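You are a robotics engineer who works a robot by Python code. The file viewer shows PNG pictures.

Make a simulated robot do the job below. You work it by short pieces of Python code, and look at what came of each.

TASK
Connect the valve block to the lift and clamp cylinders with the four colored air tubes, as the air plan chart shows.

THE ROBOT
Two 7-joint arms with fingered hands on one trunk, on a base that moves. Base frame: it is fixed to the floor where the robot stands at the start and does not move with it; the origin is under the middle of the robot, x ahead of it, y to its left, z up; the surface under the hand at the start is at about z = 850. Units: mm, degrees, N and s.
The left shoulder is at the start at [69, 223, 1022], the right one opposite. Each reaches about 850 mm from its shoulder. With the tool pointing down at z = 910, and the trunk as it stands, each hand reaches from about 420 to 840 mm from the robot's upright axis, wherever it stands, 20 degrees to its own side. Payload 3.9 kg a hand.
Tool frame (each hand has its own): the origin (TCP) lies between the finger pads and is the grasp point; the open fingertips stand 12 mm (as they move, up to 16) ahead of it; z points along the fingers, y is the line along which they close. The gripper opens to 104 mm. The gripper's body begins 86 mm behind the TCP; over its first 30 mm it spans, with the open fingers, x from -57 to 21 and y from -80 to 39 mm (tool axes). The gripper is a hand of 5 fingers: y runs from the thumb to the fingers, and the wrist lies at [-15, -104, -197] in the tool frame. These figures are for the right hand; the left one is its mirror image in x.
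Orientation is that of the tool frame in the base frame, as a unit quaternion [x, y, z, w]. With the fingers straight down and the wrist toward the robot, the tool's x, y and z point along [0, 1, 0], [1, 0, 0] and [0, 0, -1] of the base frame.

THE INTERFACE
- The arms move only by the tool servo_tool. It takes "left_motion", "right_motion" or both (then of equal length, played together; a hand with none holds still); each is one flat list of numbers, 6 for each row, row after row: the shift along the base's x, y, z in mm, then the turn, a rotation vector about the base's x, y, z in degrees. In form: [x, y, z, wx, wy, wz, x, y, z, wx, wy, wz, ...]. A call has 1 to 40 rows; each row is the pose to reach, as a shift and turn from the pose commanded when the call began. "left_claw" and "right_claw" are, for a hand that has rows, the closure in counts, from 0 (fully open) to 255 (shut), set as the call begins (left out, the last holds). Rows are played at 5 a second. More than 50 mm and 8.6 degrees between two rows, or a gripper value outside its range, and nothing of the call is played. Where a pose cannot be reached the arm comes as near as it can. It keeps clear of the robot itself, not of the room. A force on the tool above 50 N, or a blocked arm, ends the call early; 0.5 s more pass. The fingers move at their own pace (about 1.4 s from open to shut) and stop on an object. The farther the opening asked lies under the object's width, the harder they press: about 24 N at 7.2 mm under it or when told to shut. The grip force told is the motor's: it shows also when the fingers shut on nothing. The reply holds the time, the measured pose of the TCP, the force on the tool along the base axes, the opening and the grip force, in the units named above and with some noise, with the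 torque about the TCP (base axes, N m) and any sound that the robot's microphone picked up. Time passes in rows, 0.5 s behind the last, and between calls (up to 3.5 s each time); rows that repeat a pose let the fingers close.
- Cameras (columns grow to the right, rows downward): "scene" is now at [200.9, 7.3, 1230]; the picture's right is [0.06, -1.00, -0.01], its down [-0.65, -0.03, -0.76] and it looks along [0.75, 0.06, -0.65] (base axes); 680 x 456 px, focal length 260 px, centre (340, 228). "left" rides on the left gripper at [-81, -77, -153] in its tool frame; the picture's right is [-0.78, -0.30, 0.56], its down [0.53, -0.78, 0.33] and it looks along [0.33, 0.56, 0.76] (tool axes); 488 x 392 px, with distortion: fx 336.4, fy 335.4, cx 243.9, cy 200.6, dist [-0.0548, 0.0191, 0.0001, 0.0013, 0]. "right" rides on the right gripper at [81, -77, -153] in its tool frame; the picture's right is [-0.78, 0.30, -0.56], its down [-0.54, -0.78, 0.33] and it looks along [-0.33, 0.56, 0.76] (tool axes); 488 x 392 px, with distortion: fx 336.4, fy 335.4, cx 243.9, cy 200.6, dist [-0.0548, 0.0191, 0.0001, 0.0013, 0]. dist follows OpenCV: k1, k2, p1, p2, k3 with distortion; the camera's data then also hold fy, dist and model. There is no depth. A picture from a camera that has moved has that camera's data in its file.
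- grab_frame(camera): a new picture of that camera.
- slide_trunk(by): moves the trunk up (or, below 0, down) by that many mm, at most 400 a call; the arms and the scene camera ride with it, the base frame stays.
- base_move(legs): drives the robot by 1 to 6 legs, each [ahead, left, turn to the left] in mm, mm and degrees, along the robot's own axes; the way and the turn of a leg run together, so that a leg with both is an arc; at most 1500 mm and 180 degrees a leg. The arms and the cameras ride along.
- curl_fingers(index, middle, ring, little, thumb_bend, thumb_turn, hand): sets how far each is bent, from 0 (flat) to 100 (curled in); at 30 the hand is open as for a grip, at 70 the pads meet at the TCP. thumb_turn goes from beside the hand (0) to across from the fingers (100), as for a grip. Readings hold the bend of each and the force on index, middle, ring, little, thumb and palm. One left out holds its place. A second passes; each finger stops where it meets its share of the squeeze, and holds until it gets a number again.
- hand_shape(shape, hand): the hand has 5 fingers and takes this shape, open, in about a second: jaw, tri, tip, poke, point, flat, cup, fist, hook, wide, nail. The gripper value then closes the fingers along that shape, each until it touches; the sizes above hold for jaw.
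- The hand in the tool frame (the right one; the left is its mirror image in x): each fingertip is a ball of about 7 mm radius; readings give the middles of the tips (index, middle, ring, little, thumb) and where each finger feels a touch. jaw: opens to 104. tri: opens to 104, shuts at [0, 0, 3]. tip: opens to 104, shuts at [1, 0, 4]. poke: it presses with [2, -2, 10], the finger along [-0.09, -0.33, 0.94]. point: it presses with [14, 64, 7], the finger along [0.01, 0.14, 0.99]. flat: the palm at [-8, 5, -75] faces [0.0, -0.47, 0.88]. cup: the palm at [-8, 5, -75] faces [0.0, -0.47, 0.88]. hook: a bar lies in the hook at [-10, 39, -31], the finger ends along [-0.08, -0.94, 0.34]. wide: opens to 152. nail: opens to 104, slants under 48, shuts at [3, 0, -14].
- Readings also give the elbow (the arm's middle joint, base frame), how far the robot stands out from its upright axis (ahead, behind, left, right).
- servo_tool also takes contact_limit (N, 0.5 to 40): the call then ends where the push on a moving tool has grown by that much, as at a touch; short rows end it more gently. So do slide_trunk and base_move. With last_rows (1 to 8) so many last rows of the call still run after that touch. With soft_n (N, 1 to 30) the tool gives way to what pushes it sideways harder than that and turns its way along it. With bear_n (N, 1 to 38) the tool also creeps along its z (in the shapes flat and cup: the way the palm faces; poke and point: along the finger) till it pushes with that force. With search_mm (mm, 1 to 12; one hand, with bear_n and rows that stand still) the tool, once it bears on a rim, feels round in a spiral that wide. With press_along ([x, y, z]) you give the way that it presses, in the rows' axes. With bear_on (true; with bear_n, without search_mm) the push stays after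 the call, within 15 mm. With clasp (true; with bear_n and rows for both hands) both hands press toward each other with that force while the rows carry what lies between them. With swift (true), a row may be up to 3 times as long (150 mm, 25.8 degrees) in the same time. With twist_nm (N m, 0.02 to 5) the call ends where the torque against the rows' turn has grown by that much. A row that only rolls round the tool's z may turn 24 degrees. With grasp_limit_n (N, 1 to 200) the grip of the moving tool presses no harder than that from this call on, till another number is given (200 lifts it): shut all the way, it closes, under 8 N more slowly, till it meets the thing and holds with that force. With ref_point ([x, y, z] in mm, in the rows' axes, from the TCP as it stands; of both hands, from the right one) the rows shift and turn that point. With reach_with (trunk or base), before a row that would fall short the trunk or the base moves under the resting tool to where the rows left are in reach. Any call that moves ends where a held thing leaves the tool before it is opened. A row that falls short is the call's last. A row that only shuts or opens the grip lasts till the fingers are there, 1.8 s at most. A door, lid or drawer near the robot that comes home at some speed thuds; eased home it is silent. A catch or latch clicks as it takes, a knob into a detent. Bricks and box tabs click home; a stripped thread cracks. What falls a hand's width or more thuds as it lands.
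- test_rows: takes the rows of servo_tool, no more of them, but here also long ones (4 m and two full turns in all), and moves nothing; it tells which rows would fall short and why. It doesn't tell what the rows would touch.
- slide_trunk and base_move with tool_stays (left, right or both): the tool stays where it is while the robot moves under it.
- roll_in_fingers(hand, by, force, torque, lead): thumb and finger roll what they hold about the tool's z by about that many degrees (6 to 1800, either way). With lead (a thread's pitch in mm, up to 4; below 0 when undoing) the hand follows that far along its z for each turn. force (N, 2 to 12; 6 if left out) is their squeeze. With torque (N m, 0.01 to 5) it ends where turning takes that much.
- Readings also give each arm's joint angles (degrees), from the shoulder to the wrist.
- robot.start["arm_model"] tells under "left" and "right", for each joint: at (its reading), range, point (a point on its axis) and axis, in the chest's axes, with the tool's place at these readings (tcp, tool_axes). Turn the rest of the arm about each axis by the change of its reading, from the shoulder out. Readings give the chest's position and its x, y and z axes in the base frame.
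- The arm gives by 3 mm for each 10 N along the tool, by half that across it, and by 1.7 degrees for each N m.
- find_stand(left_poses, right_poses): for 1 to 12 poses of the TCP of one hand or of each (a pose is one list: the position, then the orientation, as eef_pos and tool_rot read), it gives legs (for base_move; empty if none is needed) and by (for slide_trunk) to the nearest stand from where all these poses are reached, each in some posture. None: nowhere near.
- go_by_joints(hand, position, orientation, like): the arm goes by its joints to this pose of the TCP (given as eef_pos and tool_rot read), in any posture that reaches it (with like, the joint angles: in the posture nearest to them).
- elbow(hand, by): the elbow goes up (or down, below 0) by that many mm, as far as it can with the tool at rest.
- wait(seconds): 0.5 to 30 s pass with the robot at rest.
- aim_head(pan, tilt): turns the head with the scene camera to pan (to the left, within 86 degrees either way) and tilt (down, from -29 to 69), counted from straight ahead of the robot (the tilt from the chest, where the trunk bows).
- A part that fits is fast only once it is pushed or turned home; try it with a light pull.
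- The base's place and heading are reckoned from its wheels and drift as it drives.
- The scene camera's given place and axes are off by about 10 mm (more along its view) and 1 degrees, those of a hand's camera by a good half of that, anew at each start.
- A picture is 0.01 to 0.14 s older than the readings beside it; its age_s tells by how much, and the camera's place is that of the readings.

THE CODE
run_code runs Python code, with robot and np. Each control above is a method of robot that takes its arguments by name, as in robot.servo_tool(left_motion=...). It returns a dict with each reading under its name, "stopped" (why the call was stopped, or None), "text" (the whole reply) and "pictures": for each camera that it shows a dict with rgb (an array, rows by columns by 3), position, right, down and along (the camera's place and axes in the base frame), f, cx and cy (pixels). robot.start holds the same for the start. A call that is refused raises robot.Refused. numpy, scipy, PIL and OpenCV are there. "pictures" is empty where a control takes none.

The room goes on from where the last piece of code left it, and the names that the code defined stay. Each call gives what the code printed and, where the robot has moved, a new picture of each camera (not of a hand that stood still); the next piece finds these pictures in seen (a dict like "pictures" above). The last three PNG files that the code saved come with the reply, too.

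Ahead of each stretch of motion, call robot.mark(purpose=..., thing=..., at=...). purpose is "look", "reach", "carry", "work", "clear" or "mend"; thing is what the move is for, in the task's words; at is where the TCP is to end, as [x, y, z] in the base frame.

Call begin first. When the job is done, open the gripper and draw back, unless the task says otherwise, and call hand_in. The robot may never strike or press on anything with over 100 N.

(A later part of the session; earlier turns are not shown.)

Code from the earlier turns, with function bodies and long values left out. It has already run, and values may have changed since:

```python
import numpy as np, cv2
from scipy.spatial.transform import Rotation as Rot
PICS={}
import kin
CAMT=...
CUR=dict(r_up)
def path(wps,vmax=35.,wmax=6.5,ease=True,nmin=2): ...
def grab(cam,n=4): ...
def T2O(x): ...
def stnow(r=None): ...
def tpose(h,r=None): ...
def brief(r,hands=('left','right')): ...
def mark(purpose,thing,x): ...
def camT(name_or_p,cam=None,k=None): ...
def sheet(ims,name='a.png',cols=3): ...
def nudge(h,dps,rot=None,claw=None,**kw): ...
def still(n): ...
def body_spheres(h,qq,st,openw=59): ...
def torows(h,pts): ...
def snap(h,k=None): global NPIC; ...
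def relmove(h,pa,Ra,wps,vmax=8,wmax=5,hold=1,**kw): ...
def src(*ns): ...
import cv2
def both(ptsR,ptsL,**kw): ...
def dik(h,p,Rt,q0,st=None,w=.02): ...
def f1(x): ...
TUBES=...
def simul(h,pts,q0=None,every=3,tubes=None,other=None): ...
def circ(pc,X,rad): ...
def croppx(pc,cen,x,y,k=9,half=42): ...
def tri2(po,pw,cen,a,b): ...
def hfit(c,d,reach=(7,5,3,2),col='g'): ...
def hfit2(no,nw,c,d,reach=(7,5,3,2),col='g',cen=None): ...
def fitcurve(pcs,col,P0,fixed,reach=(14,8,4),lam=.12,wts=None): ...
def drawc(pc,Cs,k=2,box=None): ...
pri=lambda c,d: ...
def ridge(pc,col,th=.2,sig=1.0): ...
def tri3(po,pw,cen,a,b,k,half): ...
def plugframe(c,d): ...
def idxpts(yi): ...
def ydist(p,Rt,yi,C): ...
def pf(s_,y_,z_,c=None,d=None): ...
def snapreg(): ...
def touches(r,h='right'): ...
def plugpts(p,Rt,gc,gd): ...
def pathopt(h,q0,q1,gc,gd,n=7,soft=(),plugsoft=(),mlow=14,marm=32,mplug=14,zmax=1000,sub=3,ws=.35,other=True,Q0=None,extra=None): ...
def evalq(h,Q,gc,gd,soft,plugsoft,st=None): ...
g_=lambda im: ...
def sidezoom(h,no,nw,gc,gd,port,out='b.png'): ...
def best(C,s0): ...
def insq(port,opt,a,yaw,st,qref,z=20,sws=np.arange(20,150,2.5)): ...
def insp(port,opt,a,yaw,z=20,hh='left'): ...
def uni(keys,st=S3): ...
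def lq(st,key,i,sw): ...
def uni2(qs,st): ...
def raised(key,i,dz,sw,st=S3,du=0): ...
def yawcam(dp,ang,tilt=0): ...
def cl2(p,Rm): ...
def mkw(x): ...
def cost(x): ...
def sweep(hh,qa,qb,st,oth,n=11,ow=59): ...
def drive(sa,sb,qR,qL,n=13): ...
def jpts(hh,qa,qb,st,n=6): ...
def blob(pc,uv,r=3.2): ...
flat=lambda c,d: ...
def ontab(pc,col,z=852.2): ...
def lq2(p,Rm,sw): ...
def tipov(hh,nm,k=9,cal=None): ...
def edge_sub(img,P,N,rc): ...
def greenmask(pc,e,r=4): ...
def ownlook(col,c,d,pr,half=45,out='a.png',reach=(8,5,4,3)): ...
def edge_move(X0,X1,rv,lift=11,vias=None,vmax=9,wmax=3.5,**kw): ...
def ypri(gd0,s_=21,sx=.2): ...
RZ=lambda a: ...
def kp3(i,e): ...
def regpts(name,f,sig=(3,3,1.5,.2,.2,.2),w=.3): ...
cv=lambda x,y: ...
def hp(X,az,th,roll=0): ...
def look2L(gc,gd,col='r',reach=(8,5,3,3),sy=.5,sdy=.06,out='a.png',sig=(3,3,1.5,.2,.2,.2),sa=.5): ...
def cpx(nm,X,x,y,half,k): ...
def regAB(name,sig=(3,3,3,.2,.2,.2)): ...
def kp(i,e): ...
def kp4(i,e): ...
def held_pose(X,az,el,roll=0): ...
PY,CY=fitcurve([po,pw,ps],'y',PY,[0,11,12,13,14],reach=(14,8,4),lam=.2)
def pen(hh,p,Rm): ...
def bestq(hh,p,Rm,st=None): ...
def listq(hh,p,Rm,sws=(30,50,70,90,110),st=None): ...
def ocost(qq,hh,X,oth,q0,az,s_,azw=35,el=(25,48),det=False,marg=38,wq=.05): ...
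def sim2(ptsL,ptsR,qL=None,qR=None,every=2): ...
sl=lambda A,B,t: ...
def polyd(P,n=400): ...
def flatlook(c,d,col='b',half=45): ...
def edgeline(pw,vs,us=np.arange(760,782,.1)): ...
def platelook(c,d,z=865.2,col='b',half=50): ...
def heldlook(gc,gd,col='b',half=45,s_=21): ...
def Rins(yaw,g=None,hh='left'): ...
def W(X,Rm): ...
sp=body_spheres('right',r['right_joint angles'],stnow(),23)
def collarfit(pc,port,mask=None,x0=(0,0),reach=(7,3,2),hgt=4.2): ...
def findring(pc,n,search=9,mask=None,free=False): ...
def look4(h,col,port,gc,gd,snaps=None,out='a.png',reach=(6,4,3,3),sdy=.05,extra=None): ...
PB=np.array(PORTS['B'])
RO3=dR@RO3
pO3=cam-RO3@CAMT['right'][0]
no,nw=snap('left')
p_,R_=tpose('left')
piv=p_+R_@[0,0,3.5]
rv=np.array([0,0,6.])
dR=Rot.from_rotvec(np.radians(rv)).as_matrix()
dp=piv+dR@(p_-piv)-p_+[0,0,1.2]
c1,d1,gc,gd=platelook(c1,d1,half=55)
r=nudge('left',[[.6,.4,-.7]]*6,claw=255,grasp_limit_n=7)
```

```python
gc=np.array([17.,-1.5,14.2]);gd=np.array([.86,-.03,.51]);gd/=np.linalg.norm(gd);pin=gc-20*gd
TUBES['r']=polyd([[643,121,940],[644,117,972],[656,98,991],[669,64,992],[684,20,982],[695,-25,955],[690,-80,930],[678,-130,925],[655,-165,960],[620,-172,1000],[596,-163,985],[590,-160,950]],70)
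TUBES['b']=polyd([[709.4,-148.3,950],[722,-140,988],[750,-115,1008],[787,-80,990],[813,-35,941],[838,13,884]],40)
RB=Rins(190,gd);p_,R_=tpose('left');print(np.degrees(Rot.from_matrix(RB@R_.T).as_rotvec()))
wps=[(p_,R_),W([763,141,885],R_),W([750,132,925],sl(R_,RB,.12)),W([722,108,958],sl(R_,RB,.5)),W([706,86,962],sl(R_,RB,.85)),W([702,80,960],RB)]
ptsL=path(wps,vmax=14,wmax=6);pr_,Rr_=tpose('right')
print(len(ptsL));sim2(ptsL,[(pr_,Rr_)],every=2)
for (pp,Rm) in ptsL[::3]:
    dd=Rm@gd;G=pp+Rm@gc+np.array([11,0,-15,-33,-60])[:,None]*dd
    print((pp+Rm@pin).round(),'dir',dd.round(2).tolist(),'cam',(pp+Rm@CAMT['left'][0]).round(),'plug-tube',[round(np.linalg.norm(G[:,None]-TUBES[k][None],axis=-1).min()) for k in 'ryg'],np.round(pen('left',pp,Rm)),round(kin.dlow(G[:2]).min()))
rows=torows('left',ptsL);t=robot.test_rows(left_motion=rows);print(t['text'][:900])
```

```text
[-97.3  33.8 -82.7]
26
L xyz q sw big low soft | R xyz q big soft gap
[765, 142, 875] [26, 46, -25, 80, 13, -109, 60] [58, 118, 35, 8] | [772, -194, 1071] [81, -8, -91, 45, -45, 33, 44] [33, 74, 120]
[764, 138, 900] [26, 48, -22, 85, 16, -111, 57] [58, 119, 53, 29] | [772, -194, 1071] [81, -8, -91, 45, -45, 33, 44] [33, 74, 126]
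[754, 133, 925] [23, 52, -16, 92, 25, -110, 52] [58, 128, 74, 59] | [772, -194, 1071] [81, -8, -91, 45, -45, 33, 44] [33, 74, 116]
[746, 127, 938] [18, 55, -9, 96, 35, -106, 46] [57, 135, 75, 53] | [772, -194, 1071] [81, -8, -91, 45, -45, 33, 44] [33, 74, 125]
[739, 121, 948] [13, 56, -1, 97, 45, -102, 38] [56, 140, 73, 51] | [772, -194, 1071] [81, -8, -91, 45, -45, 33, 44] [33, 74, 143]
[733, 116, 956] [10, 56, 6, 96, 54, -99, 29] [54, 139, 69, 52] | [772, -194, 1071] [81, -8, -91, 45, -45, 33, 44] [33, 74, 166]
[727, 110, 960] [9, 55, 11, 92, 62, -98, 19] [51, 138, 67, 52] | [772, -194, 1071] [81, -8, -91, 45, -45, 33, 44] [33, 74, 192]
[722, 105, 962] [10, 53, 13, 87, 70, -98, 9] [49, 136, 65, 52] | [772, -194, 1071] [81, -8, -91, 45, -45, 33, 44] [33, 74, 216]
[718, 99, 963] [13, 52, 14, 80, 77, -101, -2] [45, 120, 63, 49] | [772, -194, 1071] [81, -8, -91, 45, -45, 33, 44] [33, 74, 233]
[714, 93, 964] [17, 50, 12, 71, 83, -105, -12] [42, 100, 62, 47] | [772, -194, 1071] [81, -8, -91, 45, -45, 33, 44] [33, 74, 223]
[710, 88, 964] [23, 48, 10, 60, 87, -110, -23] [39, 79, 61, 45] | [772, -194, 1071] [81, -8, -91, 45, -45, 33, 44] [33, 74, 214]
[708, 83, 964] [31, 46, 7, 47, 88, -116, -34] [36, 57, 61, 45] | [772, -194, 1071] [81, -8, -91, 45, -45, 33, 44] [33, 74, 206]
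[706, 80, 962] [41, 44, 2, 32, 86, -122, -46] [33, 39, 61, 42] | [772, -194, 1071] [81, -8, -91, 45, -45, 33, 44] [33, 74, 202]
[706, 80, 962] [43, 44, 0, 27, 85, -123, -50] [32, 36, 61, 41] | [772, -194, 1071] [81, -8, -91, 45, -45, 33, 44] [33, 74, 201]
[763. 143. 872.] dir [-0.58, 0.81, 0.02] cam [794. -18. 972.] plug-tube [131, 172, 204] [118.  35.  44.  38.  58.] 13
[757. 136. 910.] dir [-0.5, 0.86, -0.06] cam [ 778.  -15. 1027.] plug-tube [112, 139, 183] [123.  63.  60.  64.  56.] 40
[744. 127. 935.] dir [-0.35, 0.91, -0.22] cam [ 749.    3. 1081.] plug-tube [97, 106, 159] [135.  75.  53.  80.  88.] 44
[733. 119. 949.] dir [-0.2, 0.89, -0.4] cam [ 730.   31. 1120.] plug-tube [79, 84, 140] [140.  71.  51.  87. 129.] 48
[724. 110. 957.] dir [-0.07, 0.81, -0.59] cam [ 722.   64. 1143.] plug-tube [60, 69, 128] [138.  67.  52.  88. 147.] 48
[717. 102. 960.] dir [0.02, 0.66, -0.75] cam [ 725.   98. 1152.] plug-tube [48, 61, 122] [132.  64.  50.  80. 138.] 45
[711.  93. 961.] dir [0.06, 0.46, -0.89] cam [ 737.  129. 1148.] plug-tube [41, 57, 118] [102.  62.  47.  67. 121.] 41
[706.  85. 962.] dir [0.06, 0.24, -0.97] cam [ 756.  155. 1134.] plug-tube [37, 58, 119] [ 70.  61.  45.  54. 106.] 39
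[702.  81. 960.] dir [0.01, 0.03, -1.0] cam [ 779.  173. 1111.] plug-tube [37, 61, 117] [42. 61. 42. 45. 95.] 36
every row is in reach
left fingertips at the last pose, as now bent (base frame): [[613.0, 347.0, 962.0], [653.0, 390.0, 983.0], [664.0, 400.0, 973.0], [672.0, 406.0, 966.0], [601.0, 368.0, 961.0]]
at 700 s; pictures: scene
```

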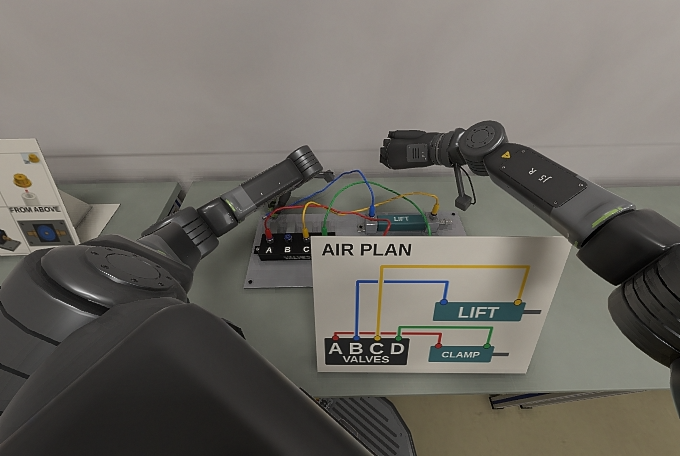

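```python
stn=stnow();q0=np.array(CUR['left_joint angles'])
pa,Ra=W([760,138,905],sl(R_,RB,.04));qa=dik('left',pa,Ra,q0);print(qa)
for yaw,X,sw in ((200,[692,86,962],92),(207,[695,90,962],92),(195,[685,82,962],95)):
    pb,Rb=W(X,Rins(yaw,gd));Q=kin.ik('left',pb,Rb,stn,[sw])[0].reshape(-1,7);qb=Q[np.linalg.norm(Q-[30,62,-45,45,137,-98,-48],axis=1).argmin()];print(yaw,qb.round())
    Qs=qa+np.linspace(0,1,11)[:,None]*(qb-qa)
    print(' tcp | cam | az el | low big arm soft plug-low plug-soft other');print(evalq('left',Qs,gc,gd,list(TUBES.values()),[TUBES[k] for k in 'ryg']).round().astype(int))
for a in (20,25,30):
  for yaw in (185,190,195):
    p,Rm=insp('B','b',a,yaw);Q=kin.ik('left',p,Rm,stn,[90])[0].reshape(-1,7);qb=Q[np.linalg.norm(Q-[30,62,-45,45,137,-98,-48],axis=1).argmin()];print(a,yaw,qb.round().tolist(),np.round(pen('left',p,Rm)))
```

```text
[  25.9   49.2  -21.5   86.7   17.6 -111.6   56.2]
200 [ 39.  65. -52.  46. 145. -97. -47.]
 tcp | cam | az el | low big arm soft plug-low plug-soft other
[[ 762  137  908  784  -17 1016  122   -2   59  120  135   36   37  100   93]
 [ 736  133  889  765  -17 1001  114    2   37  133  133   36   12   82   98]
 [ 711  130  878  747  -12  998  106    1    9  135  132   26  -11   66  104]
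 [ 688  126  874  735   -3 1005   99   -5   -5  124  122   18  -28   54  111]
 [ 669  121  876  728   11 1019   96  -13  -13  113  111   21  -26   43  120]
 [ 656  115  883  728   30 1037   95  -24  -21  104  102   20  -26   34  134]
 [ 649  108  894  732   55 1056   96  -36  -23   95   93   14  -21   24  155]
 [ 649  101  908  740   85 1074   99  -49  -15   88   86   12  -13   14  184]
 [ 657   94  924  747  119 1089  104  -63    4   81   79   14    0    9  206]
 [ 673   88  943  752  156 1101  111  -76   24   77   75   29   15   22  198]
 [ 696   86  964  755  193 1109   33  -90   48   74   72   37   35   26  186]]
207 [ 29.  68. -43.  52. 146. -91. -44.]
 tcp | cam | az el | low big arm soft plug-low plug-soft other
[[ 762  137  908  784  -17 1016  122   -2   59  120  135   36   37  100   93]
 [ 736  135  888  765  -14 1002  114    1   36  134  133   39   12   82  100]
 [ 711  133  876  747   -6  999  106   -1    8  138  131   25   -8   68  109]
 [ 687  129  871  733    5 1006  101   -7   -6  129  127   17  -26   57  118]
 [ 668  124  872  726   21 1020   97  -16  -14  120  118   20  -26   48  130]
 [ 655  117  878  724   42 1037   97  -26  -21  112  110   19  -25   39  146]
 [ 648  110  889  727   68 1056   98  -39  -26  105  103   13  -24   29  169]
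 [ 648  102  904  733   98 1073  102  -51  -17  100   98   11  -18   17  198]
 [ 657   95  921  739  132 1088  107  -64    2   96   93   12   -4    9  215]
 [ 674   91  941  743  168 1100  113  -77   22   92   90   27   13   20  205]
 [ 699   91  964  744  204 1109   38  -90   47   91   89   39   35   29  196]]
195 [ 45.  64. -61.  45. 146. -99. -50.]
 tcp | cam | az el | low big arm soft plug-low plug-soft other
[[ 762  137  908  784  -17 1016  122   -2   59  120  135   36   37  100   93]
 [ 736  131  889  764  -20 1000  113    2   37  134  133   34   12   81   96]
 [ 709  127  879  745  -17  997  105    1    9  135  132   24  -12   65  101]
 [ 686  122  876  731  -10 1004   98   -4   -5  124  122   16  -26   51  107]
 [ 666  118  878  724    3 1018   93  -13  -15  113  111   18  -24   40  114]
 [ 653  112  886  724   21 1036   92  -23  -25  103  101   18  -23   31  127]
 [ 645  106  897  729   45 1055   93  -36  -25   93   91   12  -18   21  147]
 [ 645   98  910  738   75 1074   97  -49  -14   85   83   10  -10   12  174]
 [ 652   91  926  747  109 1089  102  -62    4   78   75   13    2    8  199]
 [ 666   85  944  753  146 1101  108  -76   22   72   69   27   10   20  193]
 [ 689   82  964  757  183 1109   36  -90   44   67   65   29   35   20  180]]
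20 185 [41.0, 54.0, -56.0, 36.0, 139.0, -111.0, -50.0] [77.  0. 16. 23. 59.]
20 190 [36.0, 56.0, -51.0, 41.0, 141.0, -107.0, -47.0] [88.  0. 13. 27. 64.]
20 195 [30.0, 59.0, -46.0, 46.0, 143.0, -102.0, -44.0] [101.   0.   9.  30.  69.]
25 185 [38.0, 57.0, -54.0, 44.0, 138.0, -106.0, -50.0] [83.  5. 15. 22. 58.]
25 190 [33.0, 60.0, -48.0, 48.0, 139.0, -101.0, -47.0] [94.  5. 12. 26. 63.]
25 195 [27.0, 62.0, -43.0, 52.0, 141.0, -97.0, -45.0] [106.   5.   8.  29.  68.]
30 185 [36.0, 61.0, -51.0, 51.0, 136.0, -101.0, -50.0] [89. 10. 14. 21. 57.]
30 190 [30.0, 63.0, -46.0, 54.0, 138.0, -97.0, -48.0] [100.   7.  11.  24.  62.]
30 195 [24.0, 64.0, -39.0, 58.0, 139.0, -92.0, -45.0] [113.   4.   7.  27.  67.]
at 700 s; pictures: none, as the robot has not moved
```

```python
RS=Rins(203,gd)
pa,Ra=W([762,141,895],R_);qa=dik('left',pa,Ra,q0)
for t1,X1,sw in ((.2,[748,130,945],100),(.3,[742,126,955],108)):
    p1,R1=W(X1,sl(R_,RS,t1));Q=kin.ik('left',p1,R1,stn,[sw])[0].reshape(-1,7);q1=Q[np.linalg.norm(Q-[30,70,-60,95,60,-90,50],axis=1).argmin()];print(q1.round())
    Qs=qa+np.linspace(0,1,7)[:,None]*(q1-qa);print(evalq('left',Qs,gc,gd,list(TUBES.values()),[TUBES[k] for k in 'ryg']).round().astype(int))
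    w2=[(p1,R1),W([720,106,962],sl(R_,RS,.6)),W([694,88,960],RS),W([668,79,954],Rins(195,gd)),W([644,75,949],Rins(190,gd))]
    o=simul('left',path(w2,vmax=14,wmax=6),q0=q1,every=3)
```

```text
[ 80.  78. -97.  97.  64. -81.  69.]
[[ 764  140  898  793  -20  996  126    1   50  119  124   20   29  105   95]
 [ 789  109  925  790  -49 1031  117   -3   83   98  150   24   55  120   60]
 [ 801   91  945  782  -61 1057  111   -5  104   87  157   37   76  111   40]
 [ 802   88  956  774  -58 1074  107   -7  115   86  160   53   87  108   41]
 [ 794   96  960  767  -44 1085  106   -9  116   94  163   69   89  106   56]
 [ 776  112  957  760  -21 1091  108  -11  107  109  166   71   77   97   80]
 [ 750  130  948  752    8 1093  112  -14   81  132  173   57   51   82  109]]
   x y z | q1..q7 | sw arm big low soft other
[[748.8 128.4 949.7  80.3  78.8 -96.6  97.6  65.4 -78.7  66.9  99.9 173.7 133.5  80.4  56.6 113.8]
 [739.6 120.3 957.5  80.1  84.9 -95.2  98.   77.  -66.7  51.   99.8 173.3 139.7  75.2  55.7 150.1]
 [730.2 112.4 963.2  78.9  88.5 -95.3  94.   96.  -57.1  28.2 101.5 163.4 139.9  69.7  54.8 191.3]
 [721.1 105.2 964.8  76.3  88.3 -96.6  86.1 120.8 -54.6  -0.  105.3 145.4 139.3  63.7  51.  217.1]
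 [714.4  99.6 964.4  71.2  83.9 -97.1  74.1 144.8 -62.2 -27.1 110.3 119.8 121.6  59.2  47.9 207.1]
 [706.5  93.9 963.2  64.3  76.  -95.7  59.1 161.  -77.7 -46.4 115.   92.8  94.8  53.7  44.6 197.9]
 [686.4  83.7 959.4  60.3  68.3 -94.7  49.1 165.8 -91.6 -56.5 116.5  77.9  80.   39.1  30.9 186. ]
 [652.2  75.3 951.8  60.7  68.8 -95.7  56.1 161.9 -91.1 -58.3 116.   91.6  93.7  19.2   6.  185. ]
 [647.6  74.7 950.9  60.7  68.9 -95.8  57.1 161.4 -90.9 -58.5 116.   94.   96.1  16.    2.  186.1]]
rows 23 min [ 77.9  80.   16.    2.  113.8] limit margin [ 89.7  58.1  49.9  45.6  -3.6  23.3 105.1]
[ 120.   80. -140.   98.   77.  -65.   59.]
[[ 764  140  898  793  -20  996  126    1   50  119  124   20   29  105   95]
 [ 804   82  942  785  -74 1048  111   -4  102   85  146   24   75  109   30]
 [ 821   56  974  772  -90 1083  100   -5  121   71  158   51  111  106   12]
 [ 822   61  990  763  -78 1105   95   -7  141   70  159   74  127  110   32]
 [ 810   84  992  757  -46 1118   95  -10  146   80  158   96  124  112   65]
 [ 783  112  980  749   -7 1124   99  -15  121  103  162   86  100   99  103]
 [ 744  126  958  738   31 1122  107  -23   80  137  173   59   54   73  139]]
   x y z | q1..q7 | sw arm big low soft other
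[[ 742.9  124.5  959.   119.9   81.3 -139.5   98.2   78.1  -64.    56.3  107.1  173.2  138.1   78.4   58.4  144. ]
 [ 733.3  115.5  962.9  120.3   87.  -137.8   95.5   91.7  -57.3   35.2  103.6  166.7  139.5   72.    56.6  180.7]
 [ 723.7  107.2  964.8  118.    88.2 -138.2   88.8  114.8  -53.2    7.9  105.7  151.5  139.8   65.6   52.7  218.7]
 [ 716.2  101.   964.6  109.1   83.9 -137.8   78.2  144.6  -56.4  -23.1  114.8  128.2  130.    60.4   48.5  209.8]
 [ 709.4   95.8  963.6   93.6   76.  -133.7   64.   169.7  -70.3  -48.3  126.4  100.9  102.8   55.7   45.9  200.7]
 [ 697.7   88.6  961.9   78.    66.4 -128.6   48.   184.9  -89.7  -63.4  135.9   78.1   80.1   47.2   39.7  191.4]
 [ 661.1   76.7  953.6   79.8   65.3 -129.9   54.2  179.1  -90.   -66.6  134.7   87.1   89.2   23.2   12.5  183.6]
 [ 647.6   74.7  950.9   80.6   65.6 -130.4   57.1  177.2  -89.3  -67.3  134.2   94.    96.1   16.     2.   186.1]]
rows 21 min [ 78.   80.1  16.    2.  144. ] limit margin [ 49.6  58.6   7.5  45.8 -20.9  24.2 104.7]
at 700 s; pictures: none, as the robot has not moved
```

```python
pa,Ra=W([760,139,900],sl(R_,RS,.03))
for sw in (72,78,84):
    Q=kin.ik('left',pa,Ra,stn,[sw])[0].reshape(-1,7);q1=Q[np.linalg.norm(Q-[30,60,-50,90,30,-100,60],axis=1).argmin()];print(sw,q1.round(),'E',kin.fk('left',q1,stn)[1])
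    w2=[(pa,Ra),W([745,128,938],sl(R_,RS,.2)),W([720,106,960],sl(R_,RS,.6)),W([694,88,960],RS),W([668,79,954],Rins(195,gd)),W([644,75,949],Rins(190,gd))]
    o=simul('left',path(w2,vmax=14,wmax=6),q0=q1,every=0);print(o[-1,3:11])
print(kin.fk('left',dik('left',pa,Ra,q0),stn)[1])
mark('carry','blue air tube, free plug, to valve port B',PB+[0,0,21])
r=relmove('left',p_,R_,[(pa,Ra)],vmax=9,wmax=3,hold=0,claw=255,grasp_limit_n=11.5)
print(r['left_fingertips'],touches(r,'left'))
r=robot.elbow(hand='left',by=52);brief(r,['left'])
c2,d2,gc2,gd2=heldlook(gc,gd,half=50)
```

```text
72 [  34.   57.  -40.   86.   30. -108.   67.] E [ 545.2  257.6 1119.9]
rows 26 min [77.7 79.7 16.   2.  89.5] limit margin [ 66.3  61.  108.8  45.2  40.1   8.4 105.4]
[  21.4   56.9  -18.6   57.1  123.  -104.9  -40.5   69.5]
78 [  39.   60.  -48.   86.   35. -105.   71.] E [ 553.2  261.7 1138.8]
rows 26 min [77.7 79.7 16.   2.  89.5] limit margin [ 84.6  59.   99.6  45.2  27.8  10.9 101.7]
[ 27.1  62.5 -35.7  57.1 133.9 -99.6 -44.8  83.1]
84 [  46.   62.  -59.   86.   40. -103.   75.] E [ 561.   263.6 1158.1]
rows 26 min [77.7 79.7 16.   2.  89.5] limit margin [96.7 58.6 89.2 45.2 19.5 13.6 98.3]
[ 33.5  65.5 -49.4  57.1 141.3 -96.6 -48.2  92.1]
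[ 525.5  239.3 1077.3]
t 701.9 stopped: None | trunk [-384.0, 7.0] chest [ 131.5  -47.5 1270.1]
left T [762.6 138.9 903.9] F(t) [ 0.1  0.5 -0.1] Tq [0.01, 0.0, 0.01] w 8.6 gf 11.7 ff [11.3, 0.0, 0.0, 0.0, 11.2, 0.0] 
    q [25.2, 48.9, -21.6, 86.7, 16.1, -111.9, 57.7] sw 58 clear 131
  >> left_touch : [[-2.3, 6.6, 4.0], None, None, None, [-0.3, -7.7, 2.9]]
  >> left joints allow a turn about the tool's z of : [140.0, -10.0]
[[-2.3, 10.1, 4.2], [8.7, -2.5, -58.0], [25.0, -3.9, -65.3], [36.7, -5.2, -71.3], [-1.5, -12.9, 2.8]] [[[-2.3, 6.6, 4.0], None, None, None, [-0.3, -7.7, 2.9]]]
t 702.9 stopped: None | trunk [-384.0, 7.0] chest [ 131.7  -47.6 1269.7]
left T [762.9 139.  904.4] F(t) [ 0.4 -0.3 -1. ] Tq [-0.03, 0.04, 0.01] w 8.6 gf 11.6 ff [11.2, 0.0, 0.1, 0.0, 11.2, 0.0] 
    q [34.7, 57.9, -41.2, 86.6, 31.1, -107.3, 68.7] sw 74 clear 152
  >> left_touch : [[-1.9, 6.3, 4.0], None, None, None, [-0.2, -7.3, 3.1]]
[753.2 153.7 900.6] [-0.568, 0.823, 0.017] [(37, -0.24, 0.08)] [15.6 -1.9 12.5] [0.875, -0.054, 0.481] a 28.8
outward of index -1.4, of thumb 0.3; pinch 19.7 behind the front
at 703 s; pictures: scene, left, a.png
```

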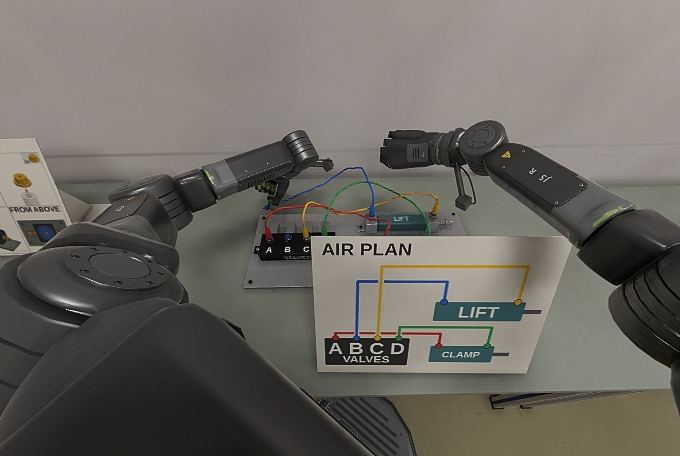

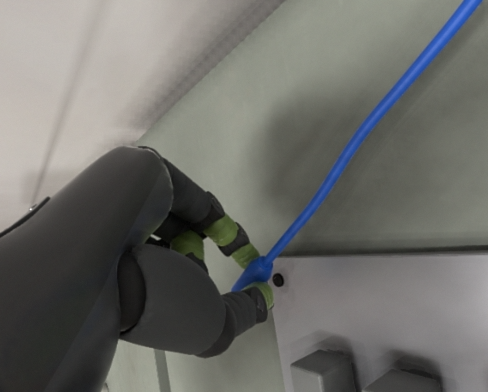

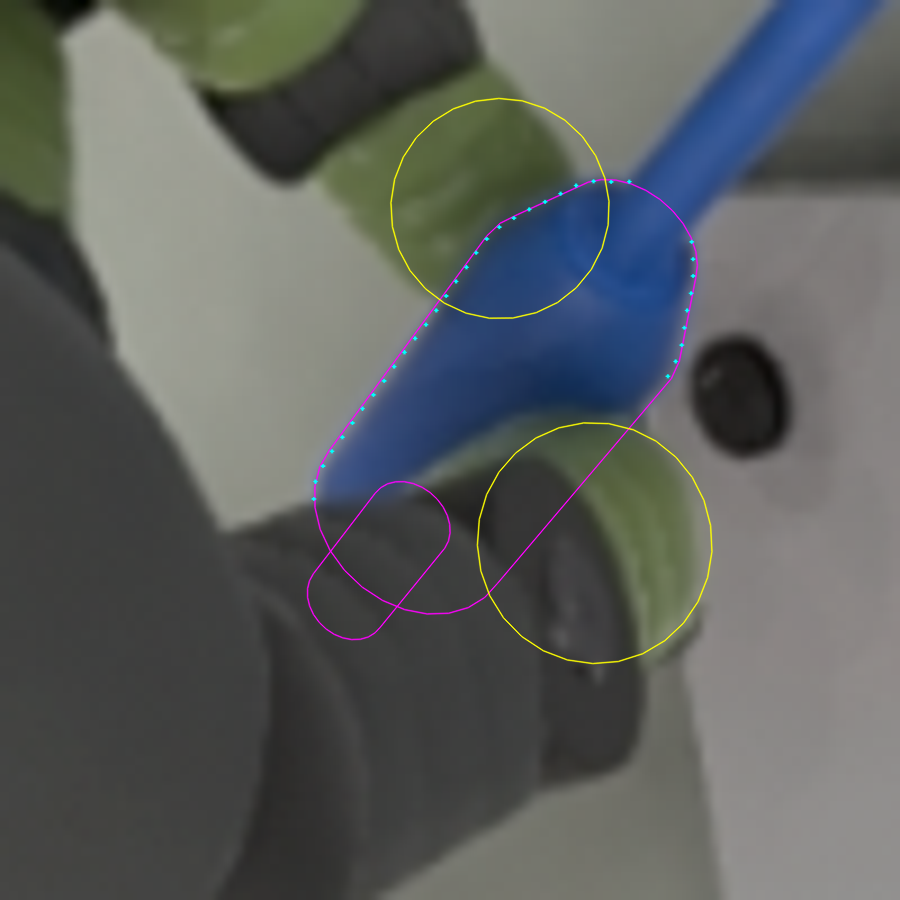

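```python
gc=(gc+gc2*2)/3;gd=gd+gd2;gd/=np.linalg.norm(gd);pin=gc-20*gd;RS=Rins(203,gd)
p_,R_=tpose('left');pr_,Rr_=tpose('right')
w2=[(p_,R_),W([746,128,938],sl(R_,RS,.18)),W([722,107,960],sl(R_,RS,.6)),W([700,88,961],RS)]
ptsL=path(w2,vmax=14,wmax=6)
ptsR=path([(pr_,Rr_),(np.array([745,-150,1112.]),sl(Rr_,RO3,.2)),(np.array([680,-10,1132.]),sl(Rr_,RO3,.75)),(pO3+[0,0,3],RO3)],vmax=22)
ptsR=[(pr_,Rr_)]*(len(ptsL)-len(ptsR)+3)+ptsR
print(len(ptsL),len(ptsR));sim2(ptsL,ptsR,every=2);
```

```text
23 26
L xyz q sw big low soft | R xyz q big soft gap
[761, 138, 910] [34, 59, -40, 88, 33, -106, 68] [74, 122, 60, 41] | [772, -194, 1071] [81, -8, -91, 46, -45, 33, 44] [33, 74, 124]
[753, 133, 930] [30, 65, -35, 95, 42, -100, 64] [76, 130, 77, 59] | [772, -194, 1071] [81, -8, -91, 46, -45, 33, 44] [33, 74, 121]
[746, 128, 943] [25, 72, -30, 98, 53, -91, 59] [80, 136, 75, 54] | [772, -194, 1071] [81, -8, -91, 46, -45, 33, 44] [33, 74, 135]
[741, 123, 950] [19, 78, -26, 99, 65, -79, 52] [86, 140, 74, 53] | [772, -194, 1071] [81, -8, -91, 46, -45, 33, 44] [33, 74, 157]
[736, 119, 956] [14, 83, -24, 97, 79, -68, 41] [92, 140, 71, 56] | [772, -194, 1071] [81, -8, -91, 46, -45, 33, 44] [33, 74, 184]
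[731, 114, 960] [9, 87, -24, 93, 95, -59, 26] [98, 139, 69, 56] | [768, -189, 1078] [82, -7, -91, 48, -45, 33, 45] [37, 79, 205]
[726, 109, 962] [7, 86, -22, 87, 110, -57, 8] [99, 137, 66, 56] | [753, -165, 1104] [85, -5, -92, 55, -46, 31, 47] [54, 95, 206]
[721, 105, 962] [6, 82, -20, 80, 120, -63, -7] [95, 133, 63, 53] | [735, -130, 1118] [86, -5, -93, 62, -48, 29, 47] [62, 105, 199]
[716, 100, 962] [10, 75, -19, 72, 125, -73, -18] [88, 116, 60, 51] | [717, -92, 1125] [87, -6, -93, 66, -49, 27, 46] [65, 108, 190]
[711, 96, 962] [16, 68, -19, 62, 126, -84, -28] [80, 98, 57, 48] | [701, -54, 1130] [87, -7, -94, 70, -51, 25, 45] [60, 102, 167]
[706, 91, 962] [24, 61, -21, 51, 127, -97, -36] [73, 79, 54, 46] | [683, -16, 1132] [87, -10, -94, 72, -52, 24, 43] [55, 101, 151]
[703, 88, 961] [29, 58, -22, 43, 126, -103, -41] [69, 70, 53, 45] | [665, 20, 1126] [87, -12, -95, 74, -54, 23, 42] [49, 100, 143]
[703, 88, 961] [29, 58, -22, 43, 126, -103, -41] [69, 70, 53, 45] | [649, 50, 1113] [85, -15, -96, 74, -56, 22, 39] [45, 98, 137]
[703, 88, 961] [29, 58, -22, 43, 126, -103, -41] [69, 70, 53, 45] | [646, 55, 1111] [85, -15, -97, 74, -56, 22, 39] [42, 98, 131]
at 703 s; pictures: none, as the robot has not moved
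```

```python
r=both(ptsR+[ptsR[-1]],ptsL)
print(r['left_fingertips'],touches(r,'left'))
sp=body_spheres('right',r['right_joint angles'],stnow(),23);print('right chart clearance',(kin.dbig(sp[0])-sp[1]).min())
no,nw=snap('left');print(no,nw)
sheet([cv2.resize(g_(PICS[n][2]['rgb']),None,fx=2,fy=2,interpolation=cv2.INTER_CUBIC) for n in (nw,no)],'b.png',cols=2)
```

```text
Traceback (most recent call last):
  File "code569", line 1, in <module>
    r=both(ptsR+[ptsR[-1]],ptsL)
  File "code200", line 4, in both
    r=robot.servo_tool(right_motion=torows('right',ptsR),left_motion=torows('left',ptsL),**kw);brief(r);return r
                                    ~~~~~~^^^^^^^^^^^^^^
  File "code35", line 10, in torows
    po,Ro=pose(h);return rows(po,Ro,[(T2O(p),RT2O(Rm)) for p,Rm in pts])
                         ~~~~^^^^^^^^^^^^^^^^^^^^^^^^^^^^^^^^^^^^^^^^^^^
TypeError: 'list' object is not callable
at 703 s; pictures: none, as the robot has not moved
```

```python
oldrows=list(rows);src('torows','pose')
def rows(p0,R0,poses):
    o=[]
    for p,Rm in poses: o+=[round(float(a),2) for a in list(np.array(p)-p0)+list(np.degrees(Rot.from_matrix(Rm@R0.T).as_rotvec()))]
    return o
print(oldrows[-6:]);print(torows('left',ptsL)[-6:],torows('left',ptsL)[:6],torows('right',ptsR)[:6],torows('right',ptsR)[-6:])
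t=robot.test_rows(left_motion=torows('left',ptsL));print(t['text'][:400])
print([k for k in ('T','W','R_','sl','path','poly','blob','flat','pose','corr','proj','hull','rings','circ','clr','still','both','mark','snap','grab','align','sheet') if not callable(globals().get(k))])
```

```text
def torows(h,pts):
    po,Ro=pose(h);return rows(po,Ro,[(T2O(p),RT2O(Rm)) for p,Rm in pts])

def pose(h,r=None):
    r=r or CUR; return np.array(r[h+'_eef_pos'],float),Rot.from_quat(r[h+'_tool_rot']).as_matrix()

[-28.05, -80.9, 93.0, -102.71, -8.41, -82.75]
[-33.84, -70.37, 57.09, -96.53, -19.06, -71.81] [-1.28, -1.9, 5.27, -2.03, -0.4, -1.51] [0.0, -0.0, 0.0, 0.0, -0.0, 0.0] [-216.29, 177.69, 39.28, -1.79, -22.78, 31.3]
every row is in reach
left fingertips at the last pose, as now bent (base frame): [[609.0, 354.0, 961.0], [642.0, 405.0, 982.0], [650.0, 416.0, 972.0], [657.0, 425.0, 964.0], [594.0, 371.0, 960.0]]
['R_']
at 703 s; pictures: scene
```

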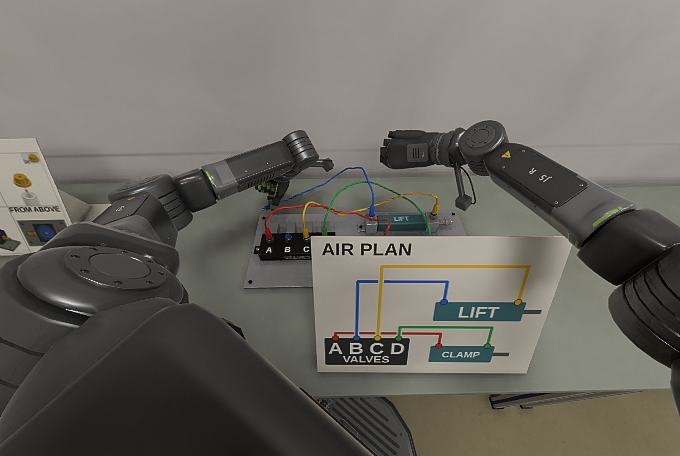

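```python
print(T2O(np.array([700,88,961.])));assert np.linalg.norm(T2O(np.array([700,88,961.]))-[601.5,362.5,960.5])<5
r=both(ptsR+[ptsR[-1]],ptsL)
print(r['left_fingertips'],touches(r,'left'))
sp=body_spheres('right',r['right_joint angles'],stnow(),23);print('right chart clearance',(kin.dbig(sp[0])-sp[1]).min())
no,nw=snap('left');print(no,nw)
sheet([cv2.resize(g_(PICS[n][2]['rgb']),None,fx=2,fy=2,interpolation=cv2.INTER_CUBIC) for n in (nw,no)],'b.png',cols=2)
```

```text
[602.2 363.  961. ]
t 708.7 stopped: None | trunk [-384.0, 7.0] chest [ 131.7  -47.5 1269.5]
left T [704.3  88.4 960.5] F(t) [-0.9  0.6 -1. ] Tq [0.01, 0.0, 0.0] w 9.3 gf 11.4 ff [10.9, 0.1, 0.0, 0.0, 11.1, 0.0] 
    q [28.7, 57.4, -21.1, 43.7, 125.6, -103.5, -40.6] sw 69 clear 71
right T [ 644.8   57.5 1110.4] F(t) [ 0.3 -0.   0.3] Tq [-0.01, 0.02, -0.03] w 27.2 gf 0.0 ff [0.1, 0.0, 0.1, 0.0, 0.0, 0.1] 
    q [84.2, -15.2, -95.4, 75.0, -60.4, 22.2, 42.4] sw 90 clear 42
  >> left_touch : [[-2.2, 7.4, 3.6], None, None, None, [-1.4, -7.0, 3.7]]
  >> left joints allow a turn about the tool's z of : [10.0, -160.0]
  >> right joints allow a turn about the tool's z of : [70.0, -50.0]
[[-1.7, 11.6, 3.9], [8.7, -2.5, -58.0], [25.0, -3.9, -65.3], [36.7, -5.2, -71.3], [-1.3, -12.7, 2.5]] [[[-2.2, 7.4, 3.6], None, None, None, [-1.4, -7.0, 3.7]]]
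right chart clearance 41.213674574307845
o264 w264
at 709 s; pictures: scene, right, left, b.png
```

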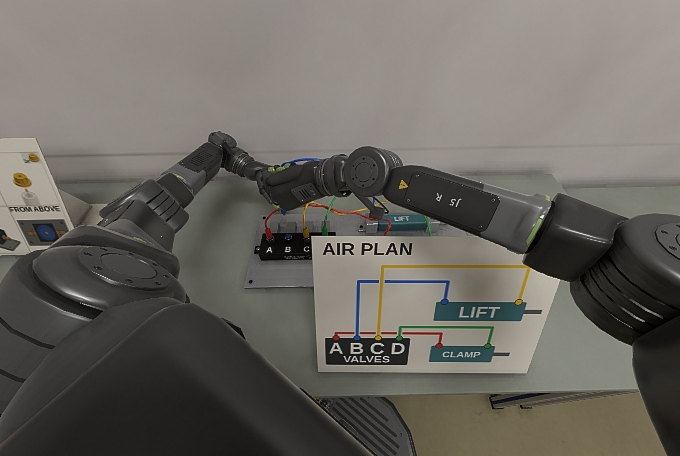

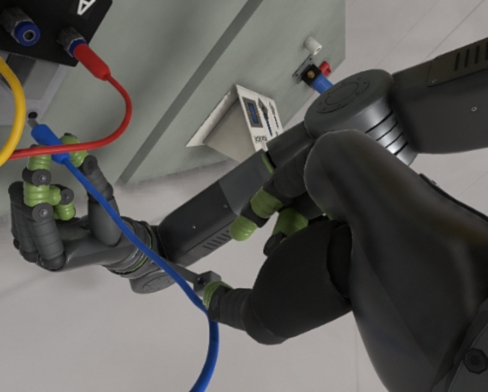

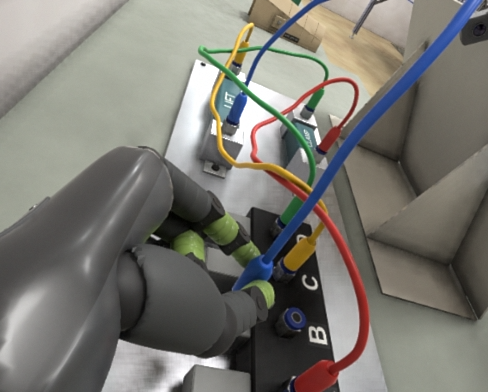

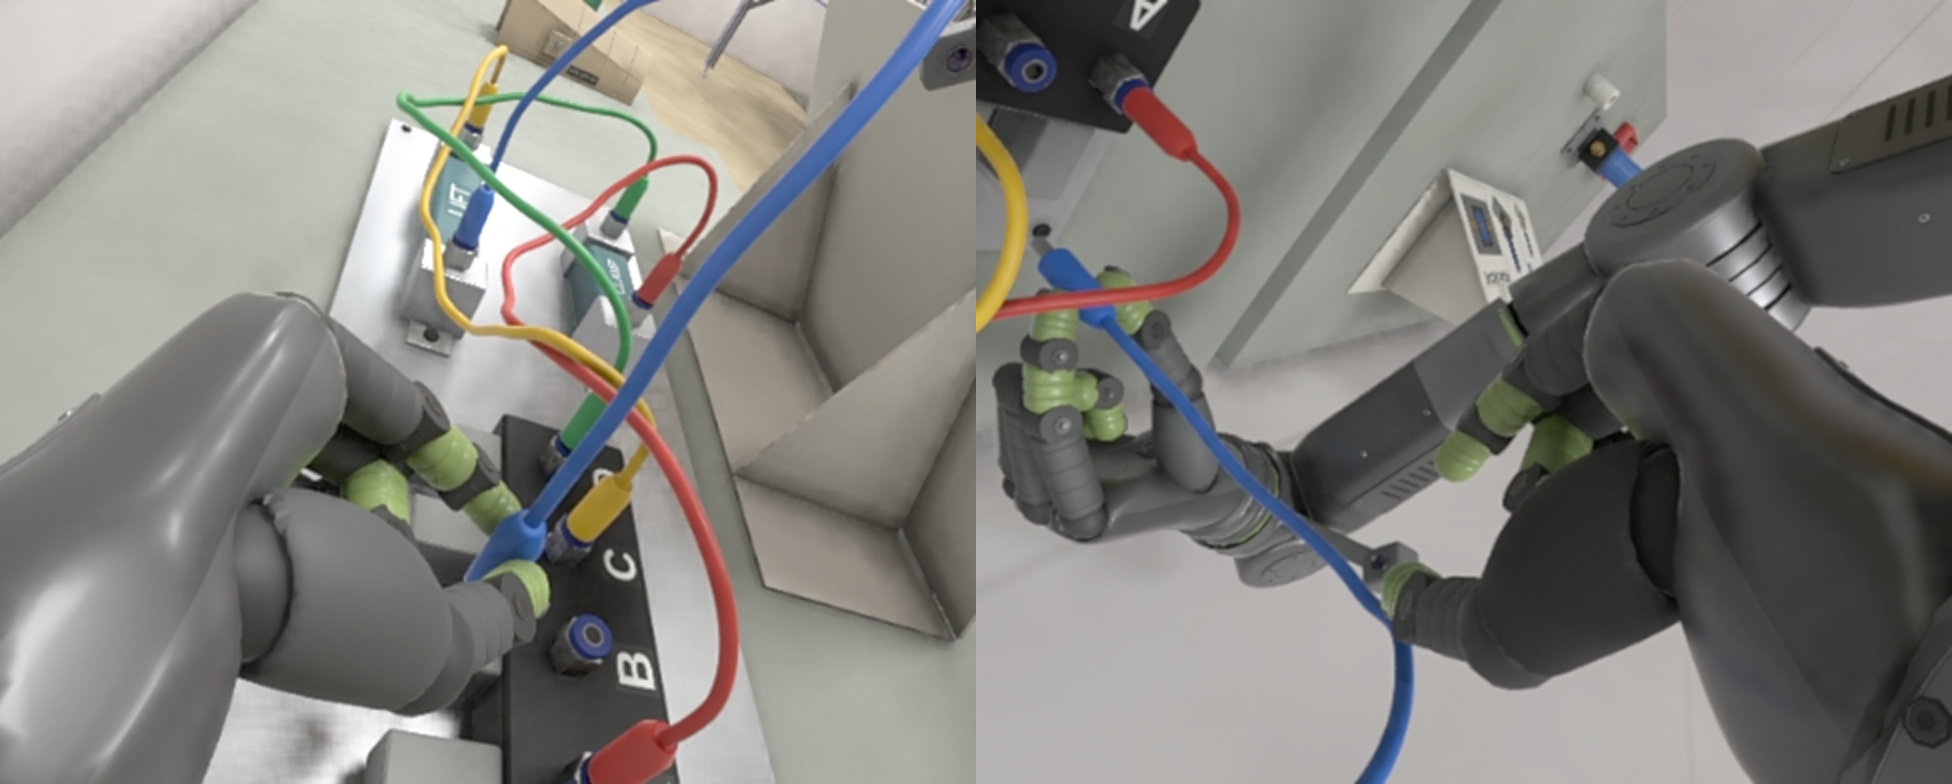

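```python
gc,gd,c,d=look4('left','b','B',gc,gd,snaps=(no,nw))
po,pw=camT(no),camT(nw);psT=camT(grab('scene',6),'scene')
rear=c-33*d
P0b=np.array([rear,rear+[0,-3,40],rear+[0,-15,85],[705,25,1100],[712,-30,1105],[718,-85,1070],[716,-130,1015],[710,-146,975],[709.4,-148.3,950]],float)
Pb,CB=fitcurve([po,pw,psT],'b',P0b,[0,8],reach=(30,18,10,5));print(Pb.round().tolist(),np.linalg.norm(np.diff(CB,axis=0),axis=1).sum())
P0r=np.array([[643,121,940],[644,117,972],[656,98,991],[669,64,992],[684,20,982],[695,-25,955],[690,-80,930],[678,-130,925],[655,-165,960],[620,-172,1000],[596,-163,985],[590,-160,950]],float)
Pr2,CRr=fitcurve([po,pw,psT],'r',P0r,[0,11],reach=(14,8,5));print(Pr2.round().tolist())
Cs=[(CB,(255,255,255)),(CRr,(0,255,255)),(CY,(0,0,255))]
sheet([drawc(pw,Cs,k=2),drawc(po,Cs,k=2)],'b.png',cols=2)
```

```text
o264 pe [-0.13, -0.04, -0.03, 0.0, -0.01, -0.0] {'B': [-0.0, -0.0]}
w264 pe [-0.61, 2.27, -0.1, -0.06, -0.02, 0.02] {'B': [-0.0, 0.0]}
in hand [15.4 -2.  12.9] [0.877, -0.1, 0.471] a 28.2 [(46, -0.31, 0.07), (37, -0.09, 0.09)] tcp-read [-0.3 -0.3 -1.2] 
front [700.2  87.9 939.4] dir [0.002, 0.067, -0.998] tilt 3.8 tip - port [55.98, 13.77, 21.38]
outward of index -0.0, of thumb 1.4; pinch 19.5 behind the front
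stem sides [-2.9  2.8] width 5.7 mid -0.05 along n [ 0.8 -0.6 -0. ] | end 1.90 along [-0.4 -0.4 -0.8]
stem sides [-3.3  0.6] width 3.9 mid -1.35 along n [-0.9  0.5  0. ] | end 1.20 along [ 0.4  0.7 -0.6]
[[700.0, 86.0, 972.0], [696.0, 88.0, 938.0], [698.0, 79.0, 1028.0], [686.0, 63.0, 1078.0], [668.0, 33.0, 1125.0], [664.0, -16.0, 1133.0], [679.0, -66.0, 1103.0], [709.0, -111.0, 1037.0], [709.0, -148.0, 950.0]] 559.8614355389079
[[643.0, 121.0, 940.0], [646.0, 113.0, 976.0], [659.0, 91.0, 991.0], [667.0, 67.0, 992.0], [678.0, 35.0, 983.0], [701.0, -8.0, 966.0], [696.0, -58.0, 945.0], [693.0, -103.0, 940.0], [664.0, -139.0, 951.0], [630.0, -169.0, 989.0], [597.0, -168.0, 1000.0], [590.0, -160.0, 950.0]]
at 709 s; pictures: a.png, b.png
```

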